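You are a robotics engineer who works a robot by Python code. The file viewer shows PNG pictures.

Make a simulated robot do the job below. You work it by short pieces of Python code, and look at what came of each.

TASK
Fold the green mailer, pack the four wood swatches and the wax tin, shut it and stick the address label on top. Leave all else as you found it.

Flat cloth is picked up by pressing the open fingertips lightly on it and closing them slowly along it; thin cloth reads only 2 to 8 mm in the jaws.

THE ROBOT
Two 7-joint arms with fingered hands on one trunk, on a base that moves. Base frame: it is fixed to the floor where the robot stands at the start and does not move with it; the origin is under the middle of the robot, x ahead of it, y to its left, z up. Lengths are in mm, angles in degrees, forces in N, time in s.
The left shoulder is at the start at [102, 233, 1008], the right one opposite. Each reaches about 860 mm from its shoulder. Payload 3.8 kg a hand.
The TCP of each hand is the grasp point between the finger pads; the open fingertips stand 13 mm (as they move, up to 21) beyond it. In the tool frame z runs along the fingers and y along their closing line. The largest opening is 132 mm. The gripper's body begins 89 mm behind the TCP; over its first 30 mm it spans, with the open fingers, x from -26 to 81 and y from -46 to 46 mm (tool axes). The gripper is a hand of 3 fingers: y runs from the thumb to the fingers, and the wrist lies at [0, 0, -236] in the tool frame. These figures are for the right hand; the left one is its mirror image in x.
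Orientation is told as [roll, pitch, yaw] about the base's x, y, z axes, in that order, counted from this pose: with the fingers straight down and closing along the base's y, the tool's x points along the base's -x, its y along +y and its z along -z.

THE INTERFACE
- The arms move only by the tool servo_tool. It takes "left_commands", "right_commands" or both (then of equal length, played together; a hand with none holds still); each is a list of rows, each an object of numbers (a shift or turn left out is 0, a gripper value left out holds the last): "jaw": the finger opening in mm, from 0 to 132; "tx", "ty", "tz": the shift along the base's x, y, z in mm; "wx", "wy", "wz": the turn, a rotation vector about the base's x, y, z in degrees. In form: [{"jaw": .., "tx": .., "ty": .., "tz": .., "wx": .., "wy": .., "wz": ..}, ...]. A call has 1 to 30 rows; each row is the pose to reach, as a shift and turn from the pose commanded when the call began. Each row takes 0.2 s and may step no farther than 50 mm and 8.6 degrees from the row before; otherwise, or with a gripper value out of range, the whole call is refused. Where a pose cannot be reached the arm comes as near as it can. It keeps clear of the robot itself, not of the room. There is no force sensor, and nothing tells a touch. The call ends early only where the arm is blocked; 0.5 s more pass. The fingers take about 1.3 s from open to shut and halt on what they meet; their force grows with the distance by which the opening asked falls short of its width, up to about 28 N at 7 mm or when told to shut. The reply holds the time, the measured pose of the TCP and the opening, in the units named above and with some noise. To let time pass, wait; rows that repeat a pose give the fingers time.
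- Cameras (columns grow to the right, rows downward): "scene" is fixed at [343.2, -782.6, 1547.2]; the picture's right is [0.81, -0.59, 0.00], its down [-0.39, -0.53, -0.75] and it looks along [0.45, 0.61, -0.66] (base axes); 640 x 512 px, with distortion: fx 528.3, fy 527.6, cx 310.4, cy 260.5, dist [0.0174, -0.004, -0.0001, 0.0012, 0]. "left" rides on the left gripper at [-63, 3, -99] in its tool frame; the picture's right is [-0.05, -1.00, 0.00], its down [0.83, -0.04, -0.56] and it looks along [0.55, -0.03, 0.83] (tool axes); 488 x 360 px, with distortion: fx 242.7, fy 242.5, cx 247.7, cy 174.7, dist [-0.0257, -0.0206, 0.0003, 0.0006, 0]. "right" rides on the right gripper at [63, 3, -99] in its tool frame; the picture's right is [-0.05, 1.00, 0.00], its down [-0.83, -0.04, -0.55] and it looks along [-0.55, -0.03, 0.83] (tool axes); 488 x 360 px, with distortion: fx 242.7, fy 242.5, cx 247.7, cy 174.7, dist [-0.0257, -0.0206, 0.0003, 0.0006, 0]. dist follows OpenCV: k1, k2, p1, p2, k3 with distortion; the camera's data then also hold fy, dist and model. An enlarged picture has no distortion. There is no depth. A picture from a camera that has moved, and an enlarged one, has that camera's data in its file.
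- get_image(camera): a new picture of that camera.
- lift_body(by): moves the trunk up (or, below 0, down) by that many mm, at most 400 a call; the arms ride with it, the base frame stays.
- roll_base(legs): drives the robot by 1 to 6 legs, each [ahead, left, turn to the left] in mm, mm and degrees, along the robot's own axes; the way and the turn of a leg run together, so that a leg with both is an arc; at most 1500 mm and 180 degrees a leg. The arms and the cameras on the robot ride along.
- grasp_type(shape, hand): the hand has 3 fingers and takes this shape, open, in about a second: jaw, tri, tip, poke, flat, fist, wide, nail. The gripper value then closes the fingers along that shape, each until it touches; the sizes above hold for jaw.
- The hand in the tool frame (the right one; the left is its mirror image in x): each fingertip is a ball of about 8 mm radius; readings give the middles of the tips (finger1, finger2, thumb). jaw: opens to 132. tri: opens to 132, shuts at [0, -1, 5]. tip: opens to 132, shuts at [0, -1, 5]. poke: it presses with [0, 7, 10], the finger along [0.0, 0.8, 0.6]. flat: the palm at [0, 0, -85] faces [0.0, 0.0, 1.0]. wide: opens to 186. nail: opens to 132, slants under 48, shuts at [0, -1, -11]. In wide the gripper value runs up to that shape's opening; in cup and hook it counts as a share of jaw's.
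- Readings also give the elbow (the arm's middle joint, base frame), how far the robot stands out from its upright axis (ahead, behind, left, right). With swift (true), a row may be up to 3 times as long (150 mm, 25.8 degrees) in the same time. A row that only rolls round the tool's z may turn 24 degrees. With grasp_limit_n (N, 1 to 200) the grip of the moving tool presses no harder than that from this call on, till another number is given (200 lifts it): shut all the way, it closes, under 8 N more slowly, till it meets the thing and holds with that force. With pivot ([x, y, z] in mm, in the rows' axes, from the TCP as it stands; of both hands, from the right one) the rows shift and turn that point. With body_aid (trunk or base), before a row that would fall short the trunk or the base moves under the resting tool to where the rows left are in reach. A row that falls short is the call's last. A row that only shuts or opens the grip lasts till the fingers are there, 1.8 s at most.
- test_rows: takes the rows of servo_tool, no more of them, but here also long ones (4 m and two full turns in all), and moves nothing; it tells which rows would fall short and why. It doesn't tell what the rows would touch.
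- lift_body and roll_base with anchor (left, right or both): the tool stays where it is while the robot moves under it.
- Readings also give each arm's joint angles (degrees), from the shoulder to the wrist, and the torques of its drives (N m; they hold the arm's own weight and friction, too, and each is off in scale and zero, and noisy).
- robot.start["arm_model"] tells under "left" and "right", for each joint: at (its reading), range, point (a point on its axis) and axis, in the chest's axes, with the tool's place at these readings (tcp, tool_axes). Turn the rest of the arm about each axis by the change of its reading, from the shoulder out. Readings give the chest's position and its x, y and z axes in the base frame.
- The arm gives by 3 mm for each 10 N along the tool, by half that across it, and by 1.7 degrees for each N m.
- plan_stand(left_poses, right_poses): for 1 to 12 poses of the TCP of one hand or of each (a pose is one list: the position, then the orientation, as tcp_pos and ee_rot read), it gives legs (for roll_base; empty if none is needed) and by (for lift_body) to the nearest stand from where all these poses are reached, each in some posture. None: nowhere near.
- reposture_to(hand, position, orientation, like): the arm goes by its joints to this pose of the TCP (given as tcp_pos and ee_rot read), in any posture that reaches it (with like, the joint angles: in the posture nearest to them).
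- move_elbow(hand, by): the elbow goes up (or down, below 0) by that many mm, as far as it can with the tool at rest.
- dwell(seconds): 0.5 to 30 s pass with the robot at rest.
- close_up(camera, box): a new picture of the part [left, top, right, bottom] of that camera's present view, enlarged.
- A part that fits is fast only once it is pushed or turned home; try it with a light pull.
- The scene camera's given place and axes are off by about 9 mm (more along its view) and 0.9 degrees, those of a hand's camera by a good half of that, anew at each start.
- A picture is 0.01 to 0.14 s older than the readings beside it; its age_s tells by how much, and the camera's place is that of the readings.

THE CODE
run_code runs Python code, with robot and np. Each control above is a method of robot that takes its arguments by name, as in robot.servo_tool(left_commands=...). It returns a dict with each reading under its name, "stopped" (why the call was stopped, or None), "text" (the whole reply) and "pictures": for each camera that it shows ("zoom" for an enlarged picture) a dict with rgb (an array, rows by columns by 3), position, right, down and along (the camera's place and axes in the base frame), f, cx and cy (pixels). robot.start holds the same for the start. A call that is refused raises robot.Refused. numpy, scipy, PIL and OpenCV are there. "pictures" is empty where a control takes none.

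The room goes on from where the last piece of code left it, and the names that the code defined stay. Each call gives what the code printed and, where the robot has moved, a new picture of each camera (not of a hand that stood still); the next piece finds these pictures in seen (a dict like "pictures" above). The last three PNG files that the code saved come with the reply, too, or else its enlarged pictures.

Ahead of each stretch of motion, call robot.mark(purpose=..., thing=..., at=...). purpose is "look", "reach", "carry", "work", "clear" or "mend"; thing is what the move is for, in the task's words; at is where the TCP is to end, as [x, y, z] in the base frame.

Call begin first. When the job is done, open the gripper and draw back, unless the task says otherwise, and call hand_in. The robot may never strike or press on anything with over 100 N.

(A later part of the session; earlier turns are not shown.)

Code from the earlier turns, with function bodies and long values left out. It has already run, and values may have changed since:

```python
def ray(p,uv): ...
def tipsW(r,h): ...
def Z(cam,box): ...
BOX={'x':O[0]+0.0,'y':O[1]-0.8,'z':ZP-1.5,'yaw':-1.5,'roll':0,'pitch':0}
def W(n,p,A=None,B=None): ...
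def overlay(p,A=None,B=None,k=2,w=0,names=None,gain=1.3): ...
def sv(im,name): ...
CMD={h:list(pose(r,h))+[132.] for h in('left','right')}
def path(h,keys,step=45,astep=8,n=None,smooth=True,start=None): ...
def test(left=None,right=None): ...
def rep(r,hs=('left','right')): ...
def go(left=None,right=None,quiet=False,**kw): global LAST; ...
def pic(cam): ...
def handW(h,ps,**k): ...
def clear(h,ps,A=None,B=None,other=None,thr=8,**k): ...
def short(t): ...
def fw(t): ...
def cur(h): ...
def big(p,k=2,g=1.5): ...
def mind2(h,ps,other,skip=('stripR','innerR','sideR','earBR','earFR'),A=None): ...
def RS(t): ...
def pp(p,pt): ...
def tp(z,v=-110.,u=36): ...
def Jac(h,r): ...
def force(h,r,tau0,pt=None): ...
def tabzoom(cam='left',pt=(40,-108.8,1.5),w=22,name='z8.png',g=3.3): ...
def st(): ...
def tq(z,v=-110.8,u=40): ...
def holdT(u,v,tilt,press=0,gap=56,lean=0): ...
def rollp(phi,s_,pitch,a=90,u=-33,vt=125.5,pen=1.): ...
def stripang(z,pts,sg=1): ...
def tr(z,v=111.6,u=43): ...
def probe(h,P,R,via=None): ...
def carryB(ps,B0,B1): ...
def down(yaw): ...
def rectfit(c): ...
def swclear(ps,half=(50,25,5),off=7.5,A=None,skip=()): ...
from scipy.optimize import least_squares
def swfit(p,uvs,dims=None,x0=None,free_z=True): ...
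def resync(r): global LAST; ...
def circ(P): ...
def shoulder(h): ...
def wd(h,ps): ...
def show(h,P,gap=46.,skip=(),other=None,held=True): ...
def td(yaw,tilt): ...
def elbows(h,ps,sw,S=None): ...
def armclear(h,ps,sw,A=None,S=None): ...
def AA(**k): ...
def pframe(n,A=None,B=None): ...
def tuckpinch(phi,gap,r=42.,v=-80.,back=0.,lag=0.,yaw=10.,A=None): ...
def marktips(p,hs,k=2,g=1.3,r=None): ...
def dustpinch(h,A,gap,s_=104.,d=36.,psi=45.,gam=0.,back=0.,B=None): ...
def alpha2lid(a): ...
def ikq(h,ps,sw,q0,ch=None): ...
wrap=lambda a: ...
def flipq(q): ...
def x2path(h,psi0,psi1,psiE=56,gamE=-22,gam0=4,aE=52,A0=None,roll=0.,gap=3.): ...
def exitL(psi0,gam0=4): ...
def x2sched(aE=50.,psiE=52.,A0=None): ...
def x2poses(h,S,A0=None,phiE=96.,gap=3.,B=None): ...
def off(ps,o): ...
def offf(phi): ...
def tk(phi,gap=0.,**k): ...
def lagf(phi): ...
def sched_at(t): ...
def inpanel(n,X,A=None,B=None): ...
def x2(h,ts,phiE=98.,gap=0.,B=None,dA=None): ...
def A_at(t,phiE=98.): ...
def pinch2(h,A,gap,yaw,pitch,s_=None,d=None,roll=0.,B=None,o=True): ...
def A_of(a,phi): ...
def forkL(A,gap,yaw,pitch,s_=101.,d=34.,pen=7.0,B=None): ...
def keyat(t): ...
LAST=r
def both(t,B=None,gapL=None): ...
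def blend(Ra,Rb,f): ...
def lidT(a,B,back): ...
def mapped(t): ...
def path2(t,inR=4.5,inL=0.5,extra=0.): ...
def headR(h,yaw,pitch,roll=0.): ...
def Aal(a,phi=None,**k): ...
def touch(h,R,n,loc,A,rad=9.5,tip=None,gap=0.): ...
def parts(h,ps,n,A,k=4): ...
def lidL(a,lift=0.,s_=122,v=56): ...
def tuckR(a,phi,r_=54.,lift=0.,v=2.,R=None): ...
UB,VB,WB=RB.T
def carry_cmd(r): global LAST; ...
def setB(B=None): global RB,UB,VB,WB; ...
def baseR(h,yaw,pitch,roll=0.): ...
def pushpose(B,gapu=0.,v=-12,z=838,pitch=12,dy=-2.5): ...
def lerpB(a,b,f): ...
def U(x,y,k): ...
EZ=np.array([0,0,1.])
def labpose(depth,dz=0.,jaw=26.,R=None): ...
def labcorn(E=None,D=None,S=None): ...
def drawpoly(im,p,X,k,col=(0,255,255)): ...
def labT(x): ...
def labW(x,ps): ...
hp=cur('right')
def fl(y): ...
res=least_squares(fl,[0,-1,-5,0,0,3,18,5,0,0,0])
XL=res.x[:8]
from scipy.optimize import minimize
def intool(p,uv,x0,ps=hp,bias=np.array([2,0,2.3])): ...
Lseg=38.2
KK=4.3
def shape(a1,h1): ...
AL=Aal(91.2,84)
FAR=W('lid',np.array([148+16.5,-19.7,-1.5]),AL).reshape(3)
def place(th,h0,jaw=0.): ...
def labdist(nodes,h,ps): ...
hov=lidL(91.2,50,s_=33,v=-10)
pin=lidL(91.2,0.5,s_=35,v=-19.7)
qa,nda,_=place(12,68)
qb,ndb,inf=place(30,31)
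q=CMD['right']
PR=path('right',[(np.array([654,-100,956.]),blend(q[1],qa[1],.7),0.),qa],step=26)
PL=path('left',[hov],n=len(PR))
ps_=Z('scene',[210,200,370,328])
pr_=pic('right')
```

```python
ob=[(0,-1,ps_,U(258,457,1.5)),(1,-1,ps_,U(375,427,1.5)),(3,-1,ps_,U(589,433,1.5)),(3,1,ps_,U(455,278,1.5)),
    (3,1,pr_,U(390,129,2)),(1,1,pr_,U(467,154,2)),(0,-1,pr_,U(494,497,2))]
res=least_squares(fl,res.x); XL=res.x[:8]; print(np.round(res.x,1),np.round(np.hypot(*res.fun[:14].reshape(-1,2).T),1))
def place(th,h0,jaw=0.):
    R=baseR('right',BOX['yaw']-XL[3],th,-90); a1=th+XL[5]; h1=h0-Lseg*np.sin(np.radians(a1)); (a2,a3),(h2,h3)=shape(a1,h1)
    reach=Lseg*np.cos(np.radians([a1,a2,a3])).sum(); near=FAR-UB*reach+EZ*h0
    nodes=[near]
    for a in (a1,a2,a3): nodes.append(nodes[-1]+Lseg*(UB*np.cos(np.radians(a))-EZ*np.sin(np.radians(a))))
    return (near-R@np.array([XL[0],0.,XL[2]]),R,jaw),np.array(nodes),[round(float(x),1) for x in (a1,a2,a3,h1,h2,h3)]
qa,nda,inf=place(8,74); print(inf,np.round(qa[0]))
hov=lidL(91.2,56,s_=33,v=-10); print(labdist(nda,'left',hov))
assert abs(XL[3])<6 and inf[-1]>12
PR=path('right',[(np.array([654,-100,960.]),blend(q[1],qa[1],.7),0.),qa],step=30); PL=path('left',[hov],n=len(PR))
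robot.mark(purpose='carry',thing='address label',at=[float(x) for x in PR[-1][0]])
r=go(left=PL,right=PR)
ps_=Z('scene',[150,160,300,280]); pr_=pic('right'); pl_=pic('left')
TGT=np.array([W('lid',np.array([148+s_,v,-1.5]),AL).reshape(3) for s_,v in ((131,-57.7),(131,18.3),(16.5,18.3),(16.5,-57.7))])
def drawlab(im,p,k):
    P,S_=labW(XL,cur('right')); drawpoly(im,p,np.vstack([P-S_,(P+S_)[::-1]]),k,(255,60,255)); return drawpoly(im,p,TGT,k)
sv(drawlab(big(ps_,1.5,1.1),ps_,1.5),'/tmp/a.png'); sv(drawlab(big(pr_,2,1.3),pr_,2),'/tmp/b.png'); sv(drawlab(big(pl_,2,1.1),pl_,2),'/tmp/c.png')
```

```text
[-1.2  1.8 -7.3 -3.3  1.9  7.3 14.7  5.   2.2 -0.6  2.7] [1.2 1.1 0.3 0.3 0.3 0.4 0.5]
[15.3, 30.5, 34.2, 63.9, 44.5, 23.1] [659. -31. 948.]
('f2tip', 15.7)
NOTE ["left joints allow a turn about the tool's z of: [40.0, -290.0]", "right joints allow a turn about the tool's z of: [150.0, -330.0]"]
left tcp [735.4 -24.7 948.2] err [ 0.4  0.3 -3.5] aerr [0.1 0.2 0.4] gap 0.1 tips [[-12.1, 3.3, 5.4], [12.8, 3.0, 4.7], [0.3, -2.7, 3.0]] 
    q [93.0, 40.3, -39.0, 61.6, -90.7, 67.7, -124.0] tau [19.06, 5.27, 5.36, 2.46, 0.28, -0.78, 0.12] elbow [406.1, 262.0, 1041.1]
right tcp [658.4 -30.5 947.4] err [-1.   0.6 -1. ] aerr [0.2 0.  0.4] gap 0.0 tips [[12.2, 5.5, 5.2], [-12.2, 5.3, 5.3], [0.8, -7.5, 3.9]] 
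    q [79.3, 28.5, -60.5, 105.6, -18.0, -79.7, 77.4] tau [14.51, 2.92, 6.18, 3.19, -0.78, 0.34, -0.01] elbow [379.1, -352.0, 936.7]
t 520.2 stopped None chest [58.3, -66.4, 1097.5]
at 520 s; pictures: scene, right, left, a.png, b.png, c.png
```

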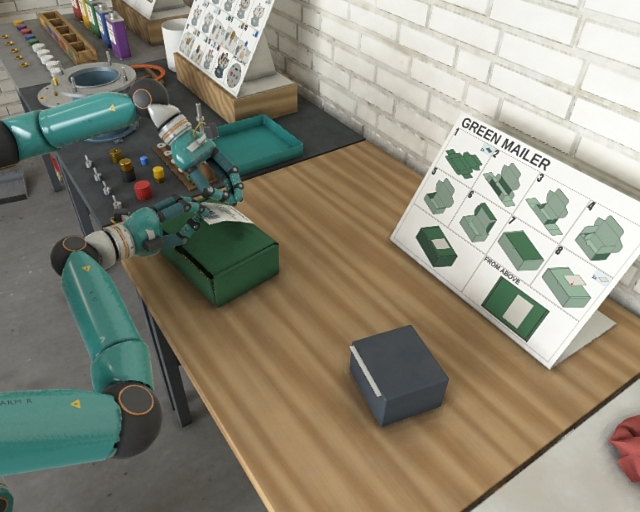

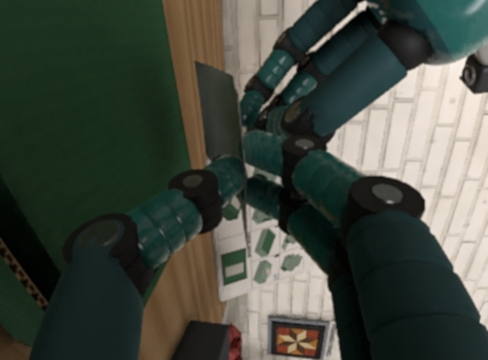

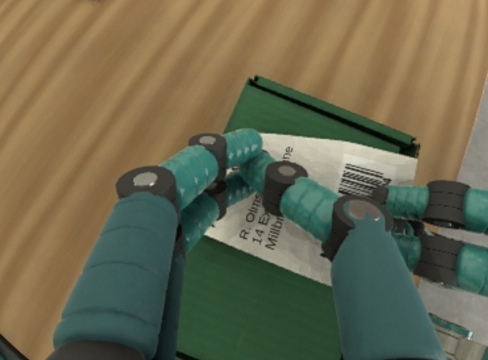

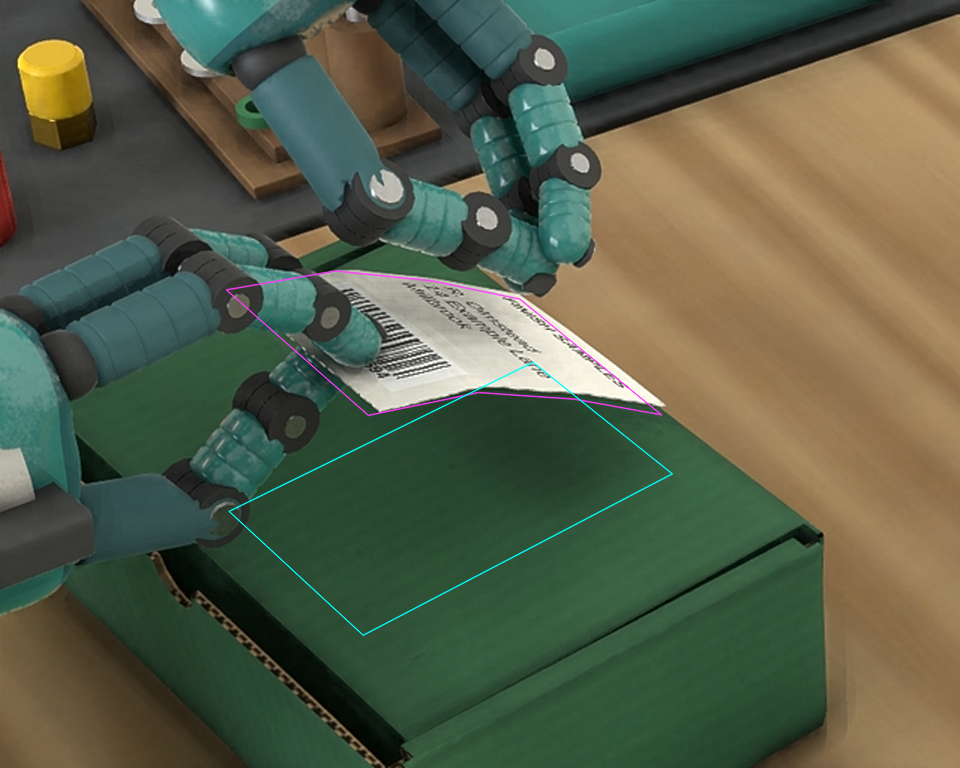

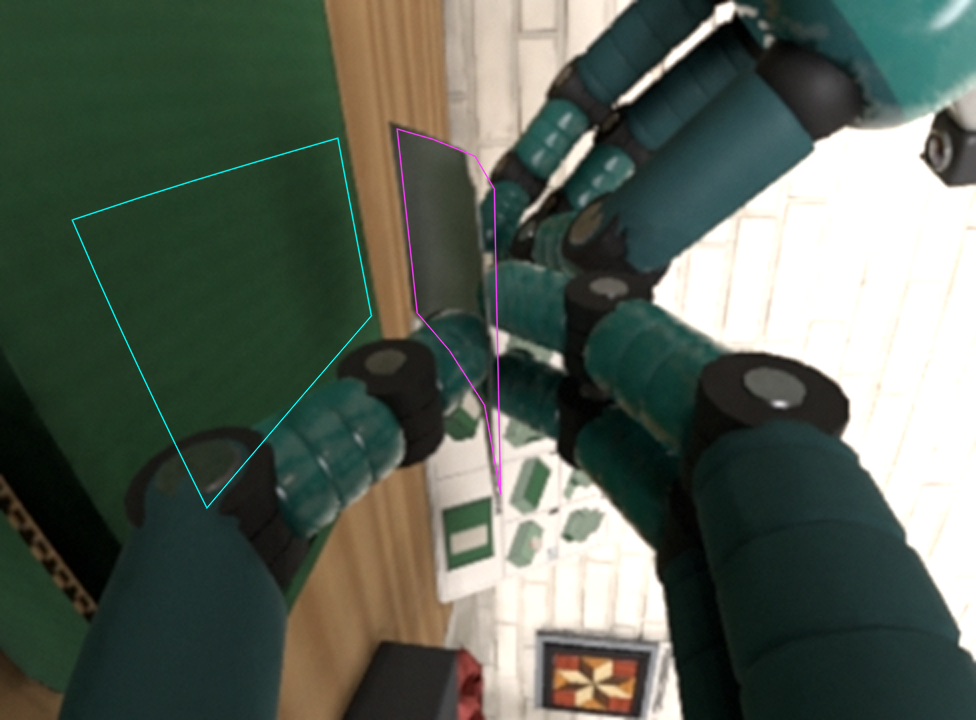

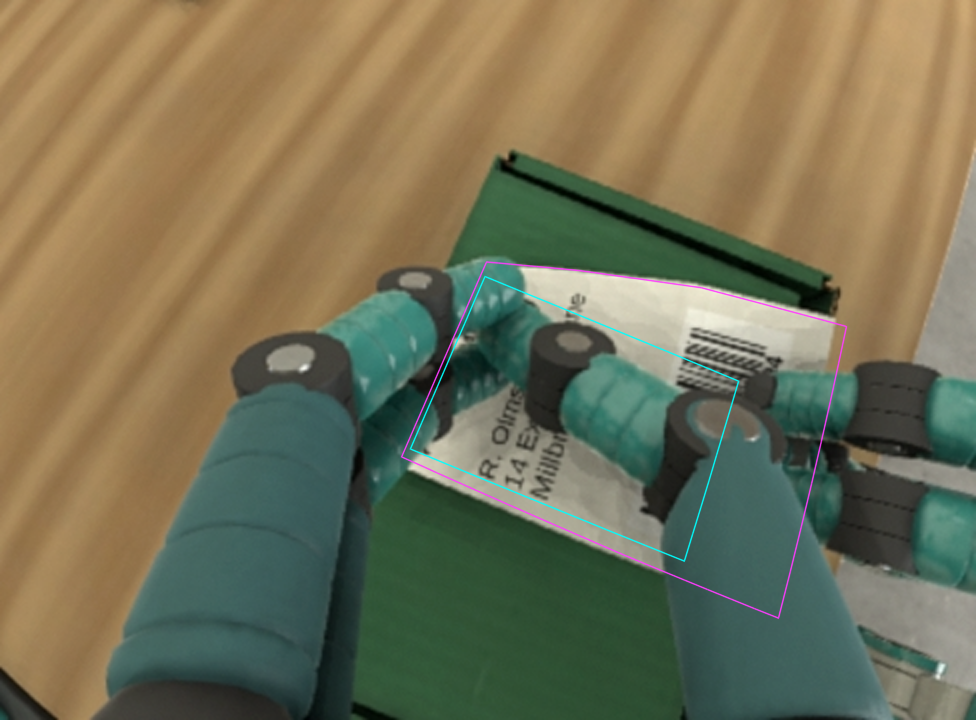

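```python
XL[3]=-2.2; XL[2]=-6.5
steps=[(10,61),(14,50),(19,41),(24,35),(28,31.5)]
out=[place(*s_) for s_ in steps]; PR=[o[0] for o in out]
for o in out: print(np.round(o[0][0],1),o[2])
PL=[lidL(91.2,l,s_=s_,v=v) for l,s_,v in ((52,33,-11),(44,33,-13),(34,34,-16),(23,35,-18),(14,35,-19.7))]
robot.mark(purpose='carry',thing='address label: lay it on the lid',at=[float(x) for x in PR[-1][0]])
r=go(left=PL,right=PR)
ps_=Z('scene',[150,165,290,277]); pr_=pic('right'); pl_=pic('left')
sv(drawpoly(big(ps_,1.5,1.1),ps_,TGT,1.5),'/tmp/a.png'); sv(drawpoly(big(pr_,2,1.3),pr_,TGT,2),'/tmp/b.png'); sv(drawpoly(big(pl_,2,1.1),pl_,TGT,2),'/tmp/c.png')
```

```text
[660.3 -31.2 935.3] [17.3, 32.2, 35.8, 49.6, 29.3, 6.9]
[657.  -31.4 923.9] [21.3, 28.4, 28.0, 36.1, 17.9, 0.0]
[653.2 -31.7 914.3] [26.3, 21.7, 15.1, 24.1, 10.0, 0.0]
[652.5 -31.8 907.8] [31.3, 17.2, 5.7, 15.1, 3.8, 0.0]
[653.  -31.7 903.9] [35.3, 14.3, 0.0, 9.4, 0.0, 0.0]
NOTE ["left joints allow a turn about the tool's z of: [40.0, -300.0]", "right joints allow a turn about the tool's z of: [150.0, -330.0]"]
left tcp [733.9 -35.  906. ] err [-0.7 -0.2 -3.7] aerr [0.1 0.2 0.5] gap 0.1 tips [[-12.1, 3.3, 5.4], [12.8, 3.0, 4.7], [0.3, -2.7, 3.0]] 
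    q [89.9, 38.2, -40.2, 61.0, -92.0, 63.9, -125.4] tau [18.72, 5.13, 6.21, 2.67, 0.29, -0.62, 0.04] elbow [403.9, 258.2, 1019.4]
right tcp [652.5 -30.4 902.3] err [-0.5  1.3 -1.6] aerr [0.1 0.  0.1] gap 0.0 tips [[12.2, 5.5, 5.2], [-12.2, 5.3, 5.3], [0.8, -7.5, 3.9]] 
    q [80.9, 26.1, -54.6, 103.1, 3.3, -86.3, 69.4] tau [14.93, 2.91, 5.66, 3.15, -0.8, 0.31, 0.02] elbow [383.9, -340.9, 942.7]
t 522.4 stopped None chest [58.3, -66.3, 1097.3]
at 523 s; pictures: scene, right, left, a.png, b.png, c.png
```

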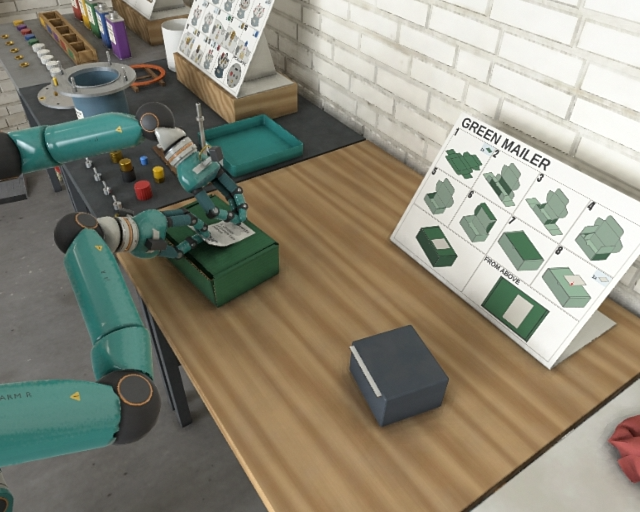

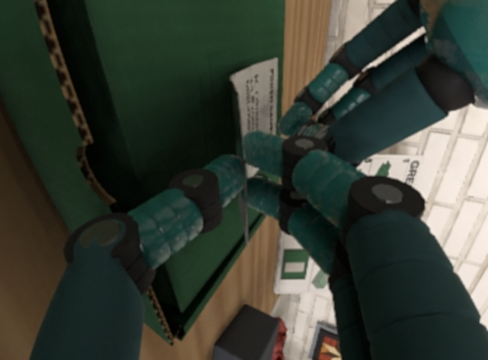

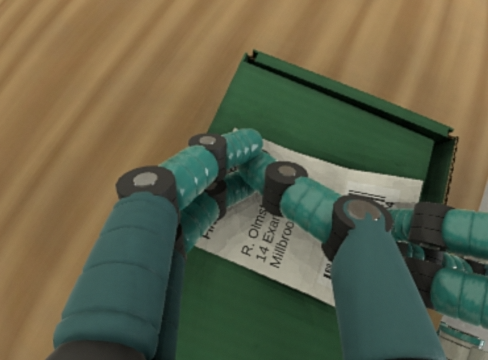

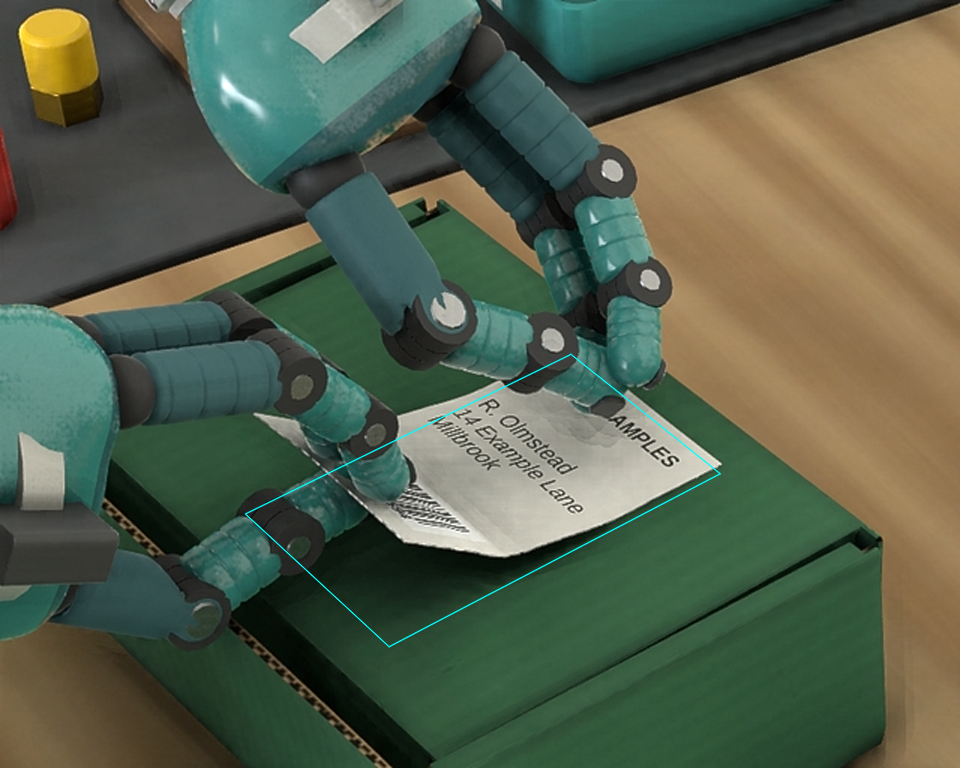

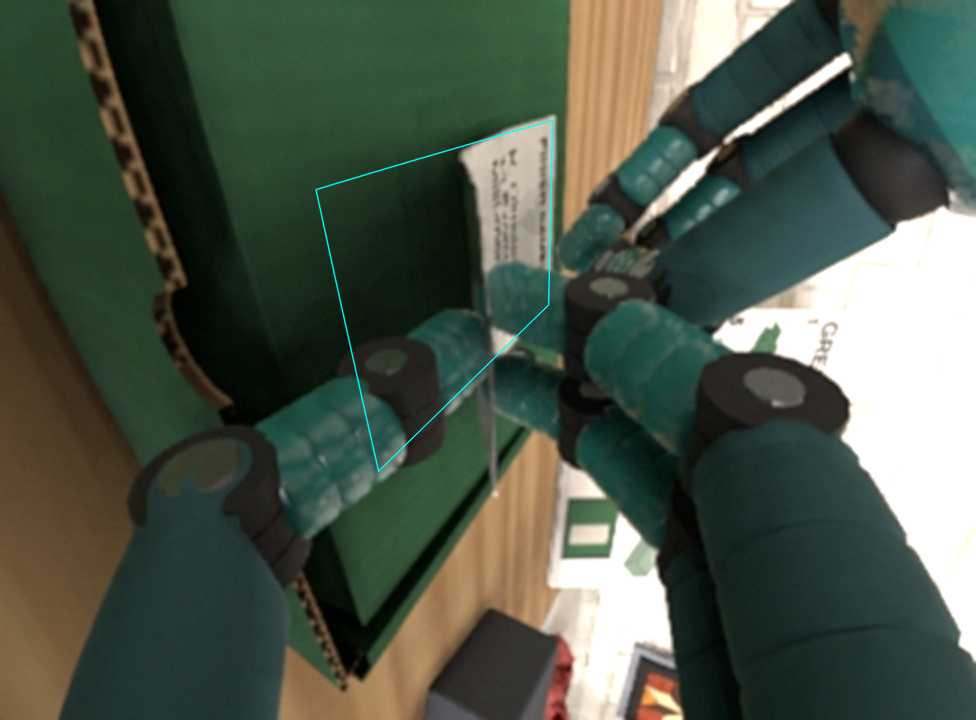

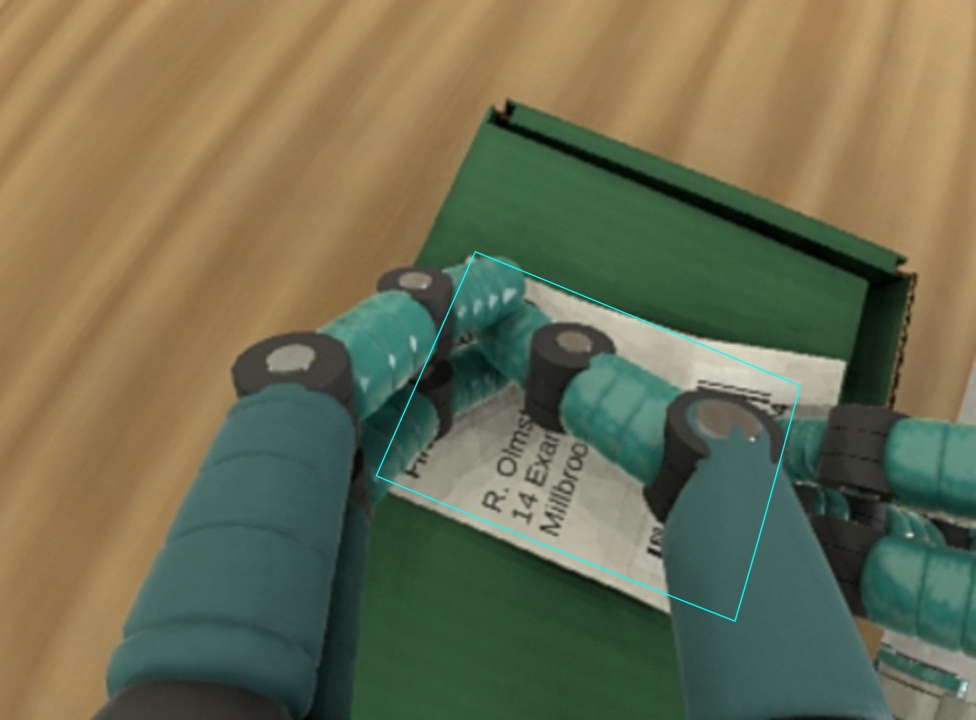

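```python
tauL1=np.array(LAST['left_joint torques'])
PL=[lidL(91.2,l,s_=35,v=-19.) for l in (7,2.5,0,0)]
robot.mark(purpose='work',thing='address label: press its far end on',at=[float(x) for x in PL[-1][0]])
r=go(left=PL); print(force('left',r,tauL1), inpanel('lid',tipsW(r,'left'),AL))
ps_=Z('scene',[150,165,290,277]); pr_=pic('right')
sv(drawpoly(big(ps_,1.5,1.1),ps_,TGT,1.5),'/tmp/a.png'); sv(big(pr_,2,1.3),'/tmp/b.png')
```

```text
NOTE ["left joints allow a turn about the tool's z of: [40.0, -300.0]"]
left tcp [734.8 -34.9 897. ] err [-0.  -0.8  1.3] aerr [-0.  -0.2  0.6] gap 0.1 tips [[-12.1, 3.3, 5.4], [12.8, 3.0, 4.7], [0.3, -2.7, 3.0]] 
    q [89.1, 37.9, -40.3, 60.7, -92.1, 62.9, -126.4] tau [15.45, 4.49, 3.64, 2.05, 0.01, 0.18, 0.03] elbow [400.7, 256.7, 1014.5]
t 523.7 stopped None chest [57.9, -66.3, 1097.4]
(array([ 1.3, -0.2,  5. ]), array([ 0.2,  0.1, -0.4,  0.1,  0. , -0.1, -0. ]), array([ 0.7,  0.1,  0.4,  0.2,  0.1, -0.1,  0. ])) [[175.9 -37.6 -28.3]
 [182.8 -21.1 -11. ]
 [185.3 -30.1 -21.2]]
at 524 s; pictures: scene, left, a.png, b.png
```

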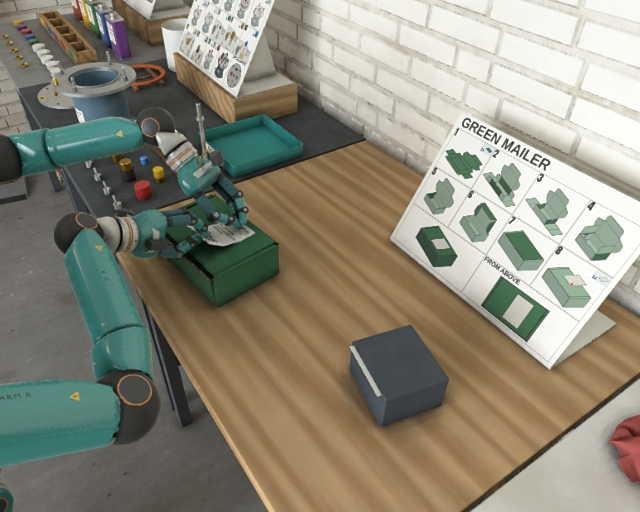

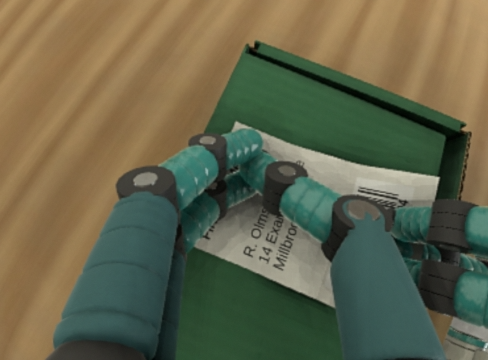

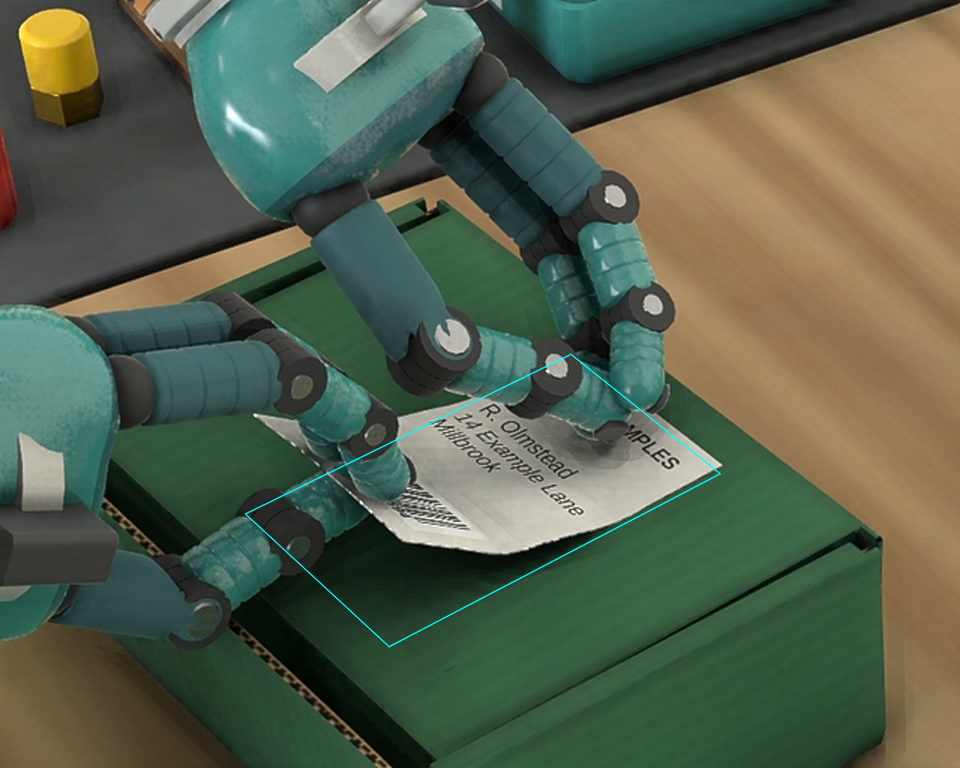

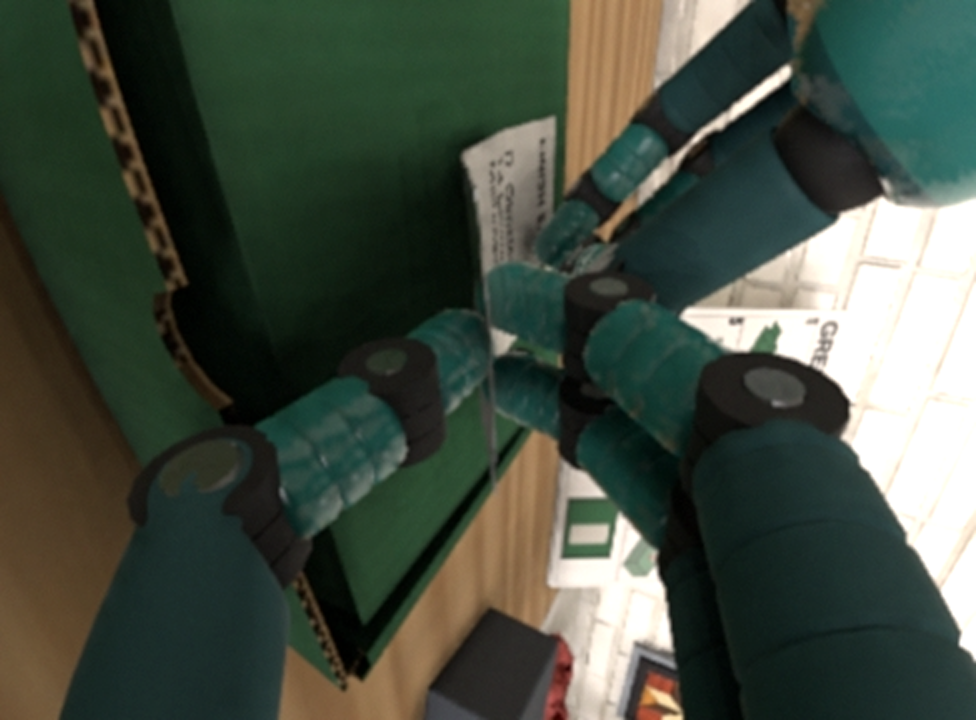

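```python
q=CMD['right']
robot.mark(purpose='clear',thing='address label',at=[float(x) for x in q[0]-UB*55+EZ*16])
r=go(right=[(q[0],q[1],11.)])
assert r['right_finger_gap']>6
PR=[(q[0]-UB*b+EZ*u_,q[1],11.) for b,u_ in ((6,1),(15,3),(28,7),(42,12),(55,16))]
r=go(right=PR)
ps_=Z('scene',[150,165,290,277]); pr_=pic('right'); pl_=pic('left')
sv(drawpoly(big(ps_,1.5,1.1),ps_,TGT,1.5),'/tmp/a.png'); sv(drawpoly(big(pr_,2,1.3),pr_,TGT,2),'/tmp/b.png'); sv(drawpoly(big(pl_,2,1.1),pl_,TGT,2),'/tmp/c.png')
```

```text
NOTE ["right joints allow a turn about the tool's z of: [150.0, -330.0]"]
right tcp [651.5 -30.7 902.8] err [-1.5  1.  -1.1] aerr [0.1 0.  0.1] gap 12.6 tips [[11.8, 13.0, 6.1], [-12.3, 14.1, 6.6], [0.4, -15.9, 4.6]] 
    q [80.9, 26.1, -54.5, 103.0, 3.4, -86.3, 69.4] tau [14.36, 2.0, 5.21, 2.4, -0.44, 0.09, -0.02] elbow [383.6, -338.6, 943.5]
t 525.4 stopped None chest [58.0, -66.3, 1097.4]
NOTE ["right joints allow a turn about the tool's z of: [150.0, -340.0]"]
right tcp [598.  -34.8 920.8] err [-0.2  0.9  0.9] aerr [0.1 0.  0.2] gap 11.7 tips [[11.8, 13.0, 6.1], [-12.3, 14.1, 6.6], [0.4, -14.4, 2.6]] 
    q [79.8, 26.4, -55.2, 114.5, 2.3, -96.8, 70.4] tau [13.55, 1.66, 5.11, 2.63, -0.83, 0.24, 0.04] elbow [378.8, -343.8, 937.2]
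t 527.0 stopped None chest [58.4, -65.9, 1098.0]
at 527 s; pictures: scene, right, a.png, b.png, c.png
```

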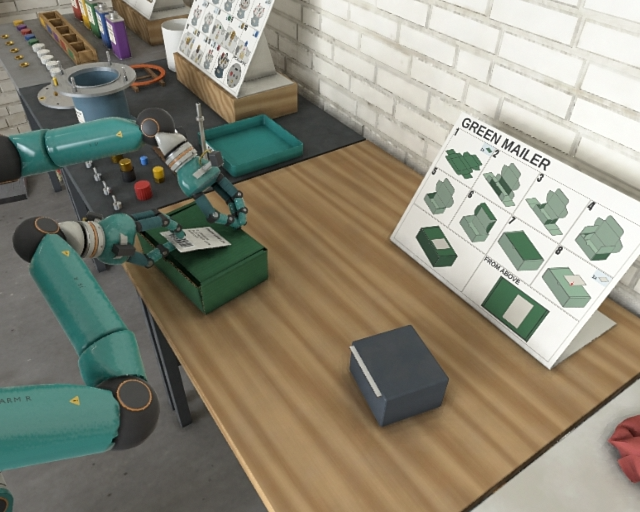

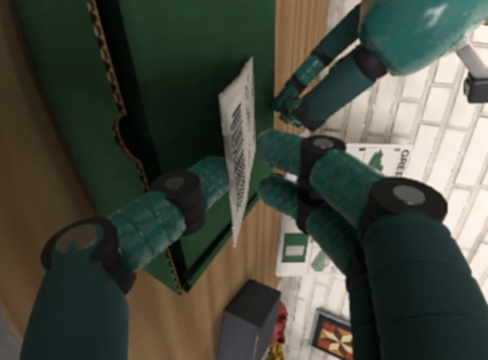

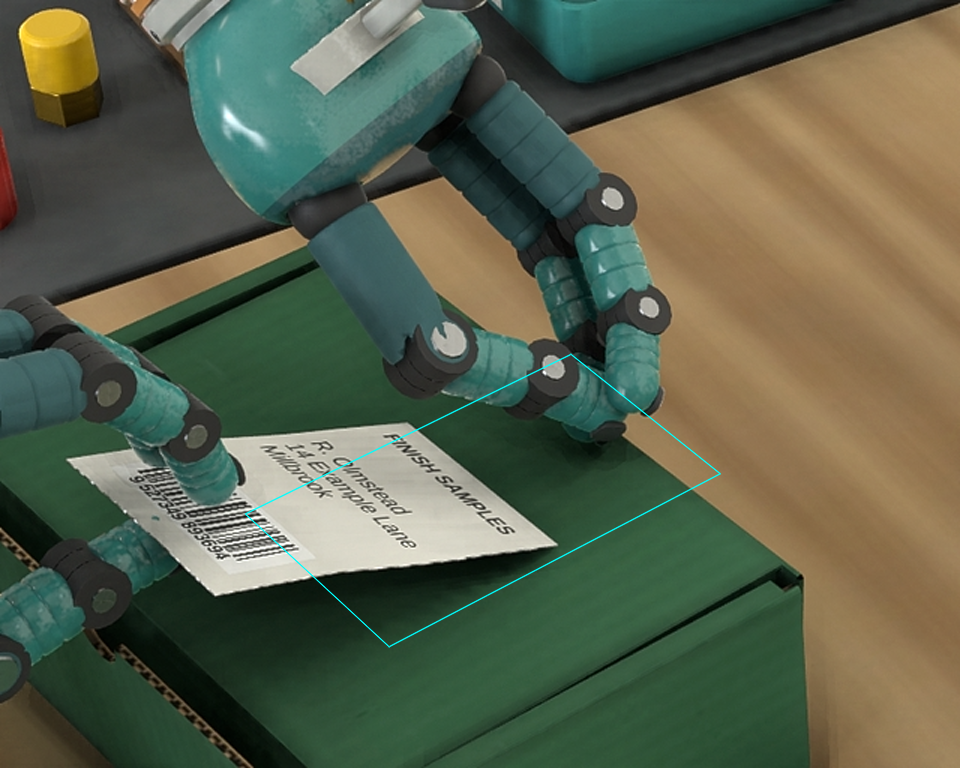

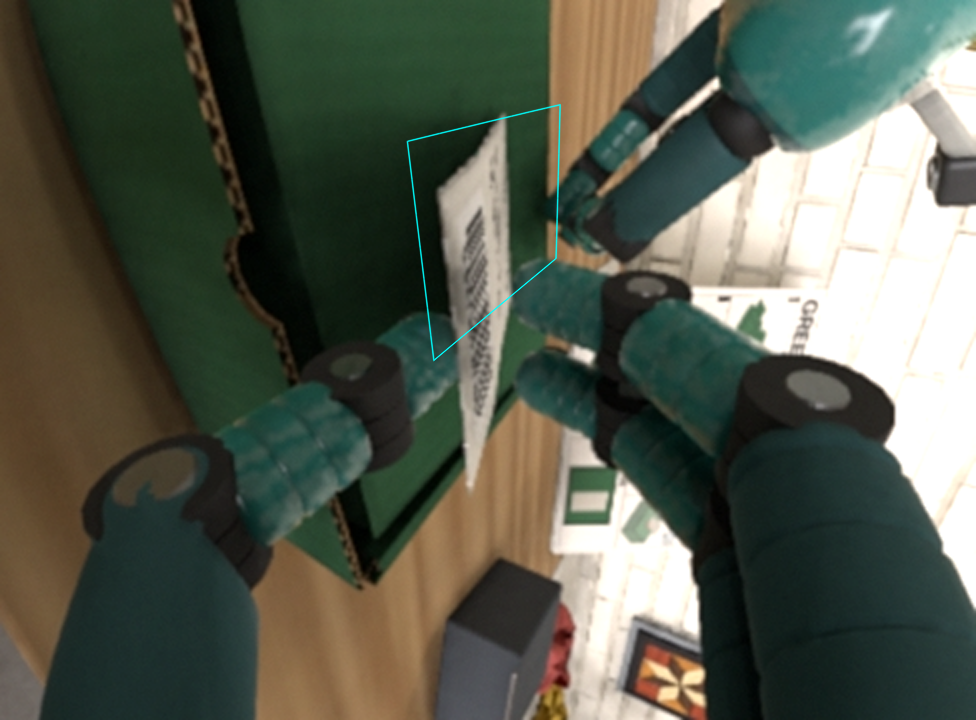

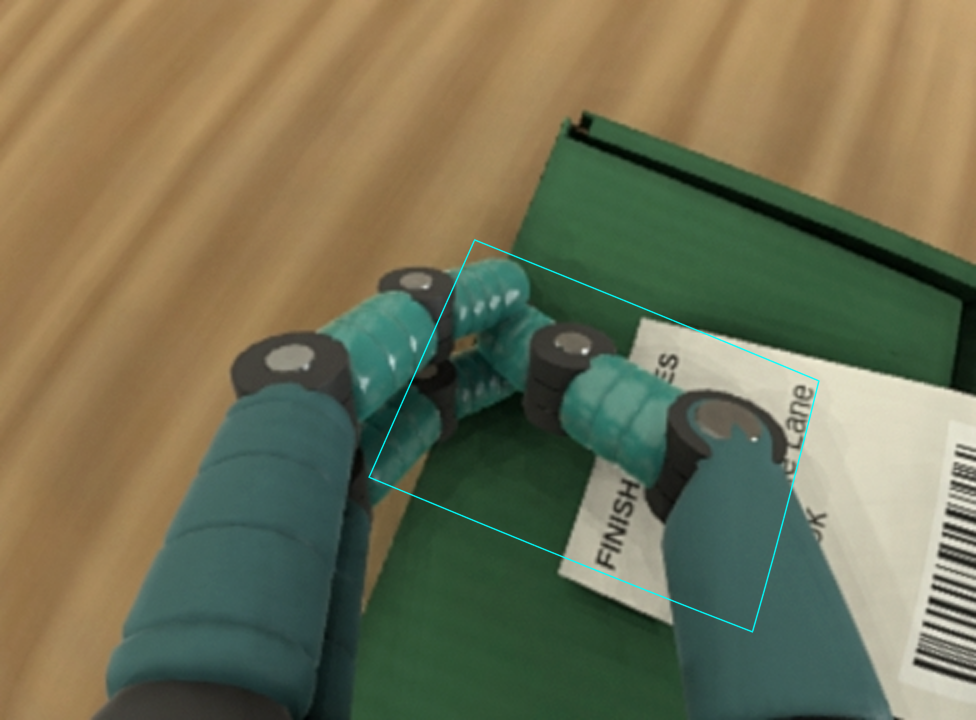

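```python
zr=Z('right',[180,120,290,220]); zs=Z('scene',[150,215,215,267]); zl=Z('left',[250,100,488,360])
sv(big(zr,2,1.4),'/tmp/a.png'); sv(big(zs,1.5,1.2),'/tmp/b.png'); sv(big(zl,2,1.1),'/tmp/c.png')
rep(LAST)
```

```text
left tcp [734.  -34.4 894.9] err [-0.8 -0.3 -0.8] aerr [-0.2 -0.2  0.5] gap 0.1 tips [[-11.5, 1.7, 3.8], [12.8, 1.5, 4.4], [0.4, -1.8, 1.3]] 
    q [88.9, 38.0, -40.2, 60.9, -92.0, 62.8, -126.4] tau [16.24, 4.85, 4.26, 1.74, -0.19, -0.33, 0.1] elbow [402.4, 258.4, 1012.8]
right tcp [598.  -34.8 920.8] err [-0.2  0.9  0.9] aerr [0.1 0.  0.2] gap 11.7 tips [[11.8, 13.0, 6.1], [-12.3, 14.1, 6.6], [0.4, -14.4, 2.6]] 
    q [79.8, 26.4, -55.2, 114.5, 2.3, -96.8, 70.4] tau [13.55, 1.66, 5.11, 2.63, -0.83, 0.24, 0.04] elbow [378.8, -343.8, 937.2]
t 527.0 stopped None chest [58.4, -65.9, 1098.0]
at 529 s; pictures: a.png, b.png, c.png
```

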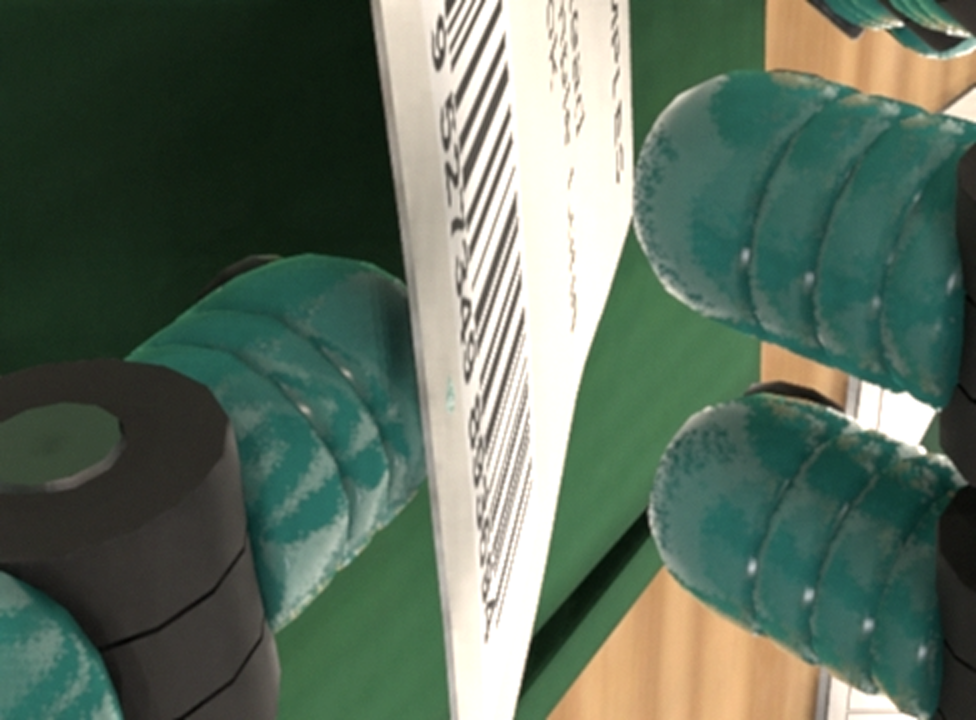

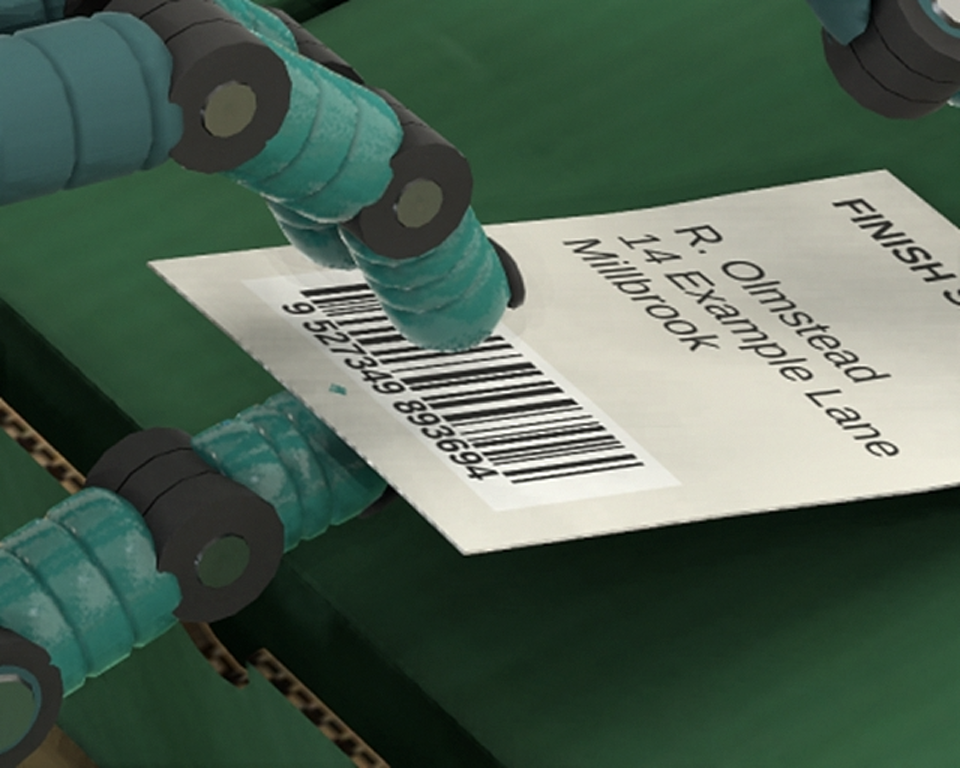

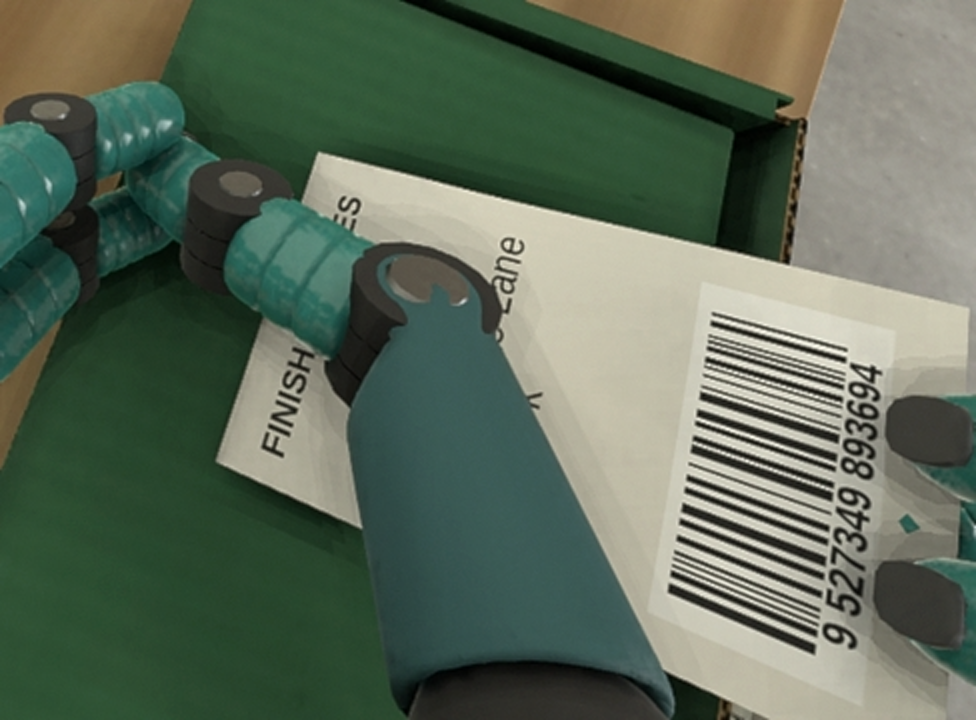

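```python
ps_=Z('scene',[125,185,285,313]); pr_=pic('right'); pl_=pic('left')
B=dict(BOX,x=BOX['x']-27,y=BOX['y']-2)
sv(overlay(ps_,AL,B,k=1.5,names=['base','front','back','lid','stripL','stripR']),'/tmp/a.png'); sv(overlay(pr_,AL,B,names=['base','front','back','lid','stripL','stripR']),'/tmp/b.png'); sv(overlay(pl_,AL,B,names=['base','front','back','lid','stripL','stripR']),'/tmp/c.png')
```

```text
at 531 s; pictures: a.png, b.png, c.png
```

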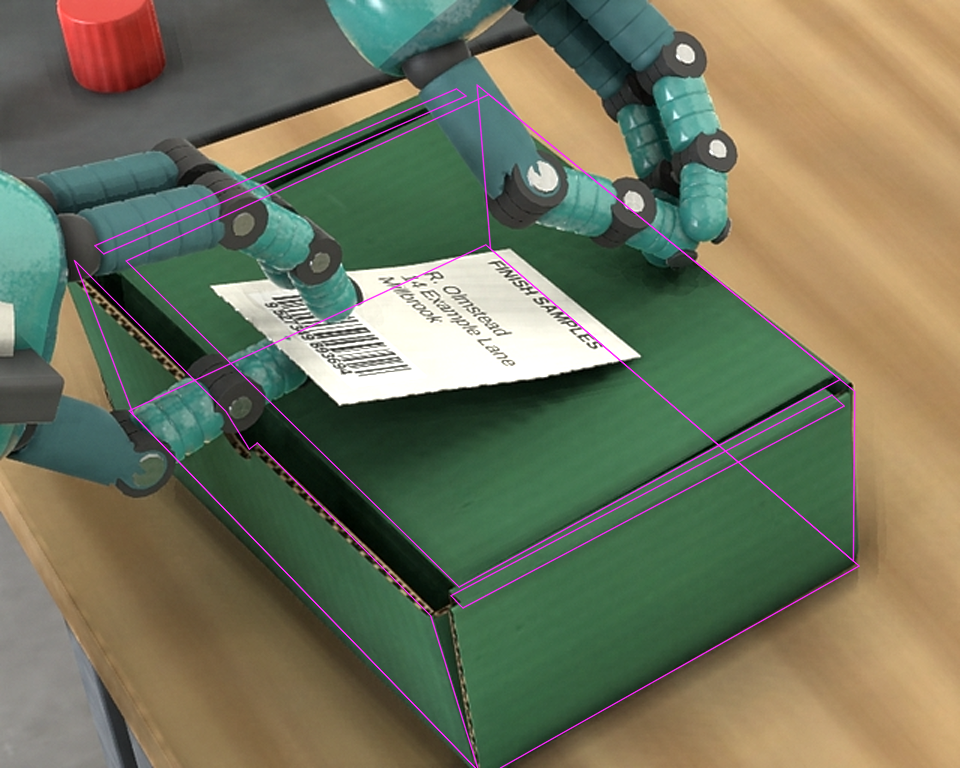

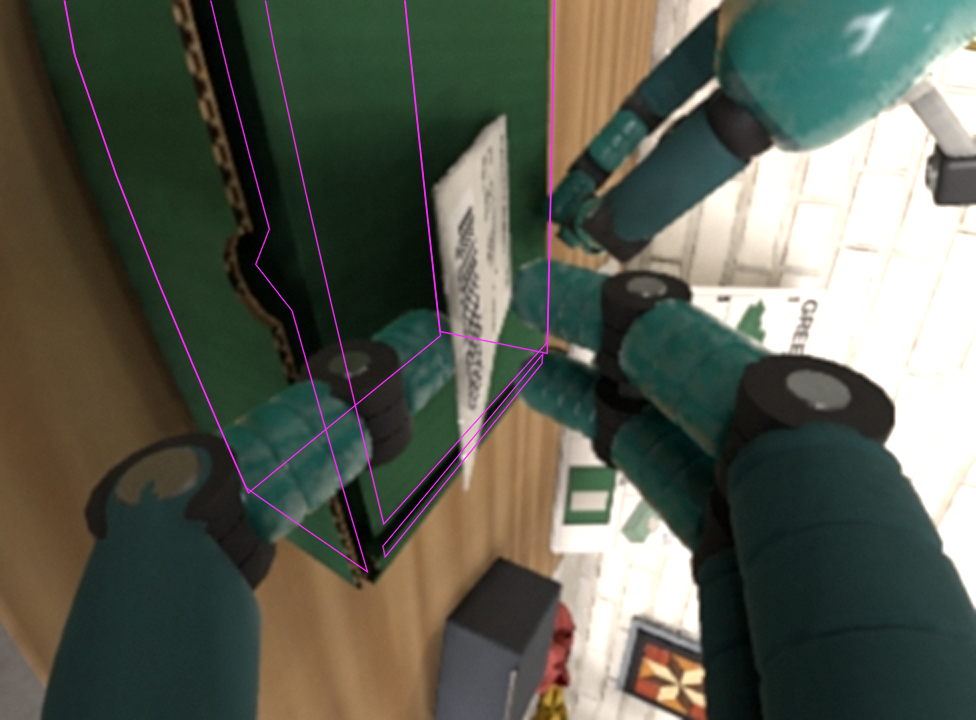

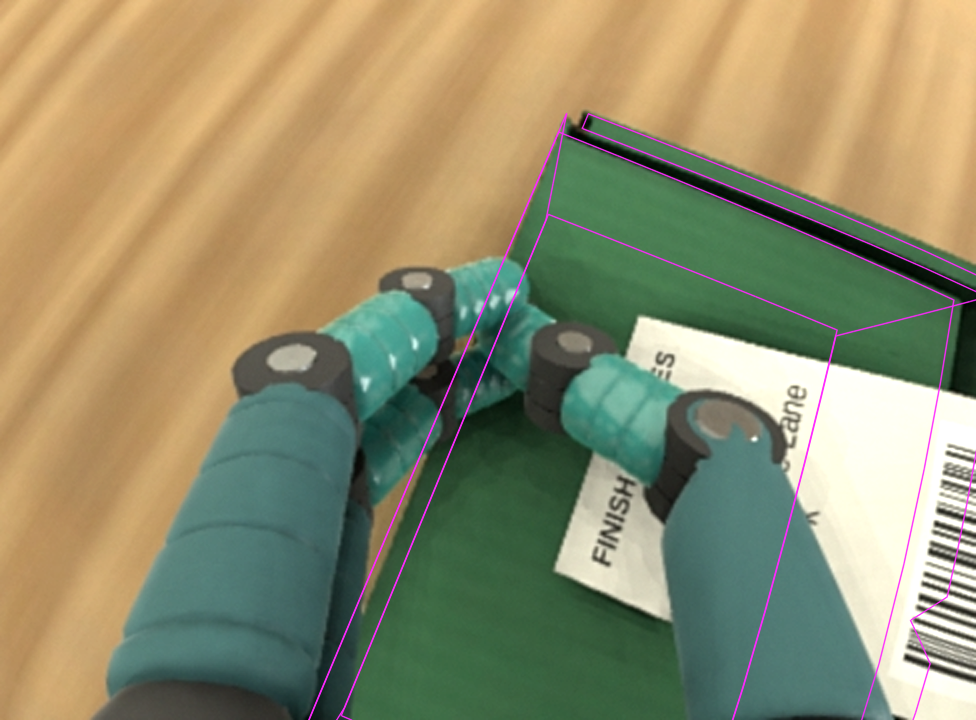

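```python
q=CMD['right']
robot.mark(purpose='mend',thing='address label: pinch it again',at=[float(x) for x in q[0]])
r=go(right=[(q[0],q[1],0.)],grasp_limit_n=6)
ps_=Z('scene',[125,185,285,313]); pr_=pic('right'); pl_=pic('left')
sv(big(ps_,1.5,1.1),'/tmp/a.png'); sv(big(pr_,2,1.3),'/tmp/b.png'); sv(big(pl_,2,1.1),'/tmp/c.png')
```

```text
NOTE ["right joints allow a turn about the tool's z of: [150.0, -340.0]"]
right tcp [597.6 -34.8 920.9] err [-0.6  0.9  1. ] aerr [0.1 0.  0.1] gap 2.8 tips [[12.1, 4.7, 3.8], [-11.7, 4.5, 3.2], [-0.3, -9.7, 2.8]] 
    q [79.8, 26.3, -55.2, 114.6, 2.3, -96.9, 70.4] tau [14.07, 2.12, 5.54, 2.73, -0.79, 0.33, 0.0] elbow [378.8, -343.8, 937.2]
t 532.6 stopped None chest [58.4, -65.9, 1098.0]
at 533 s; pictures: scene, right, a.png, b.png, c.png
```

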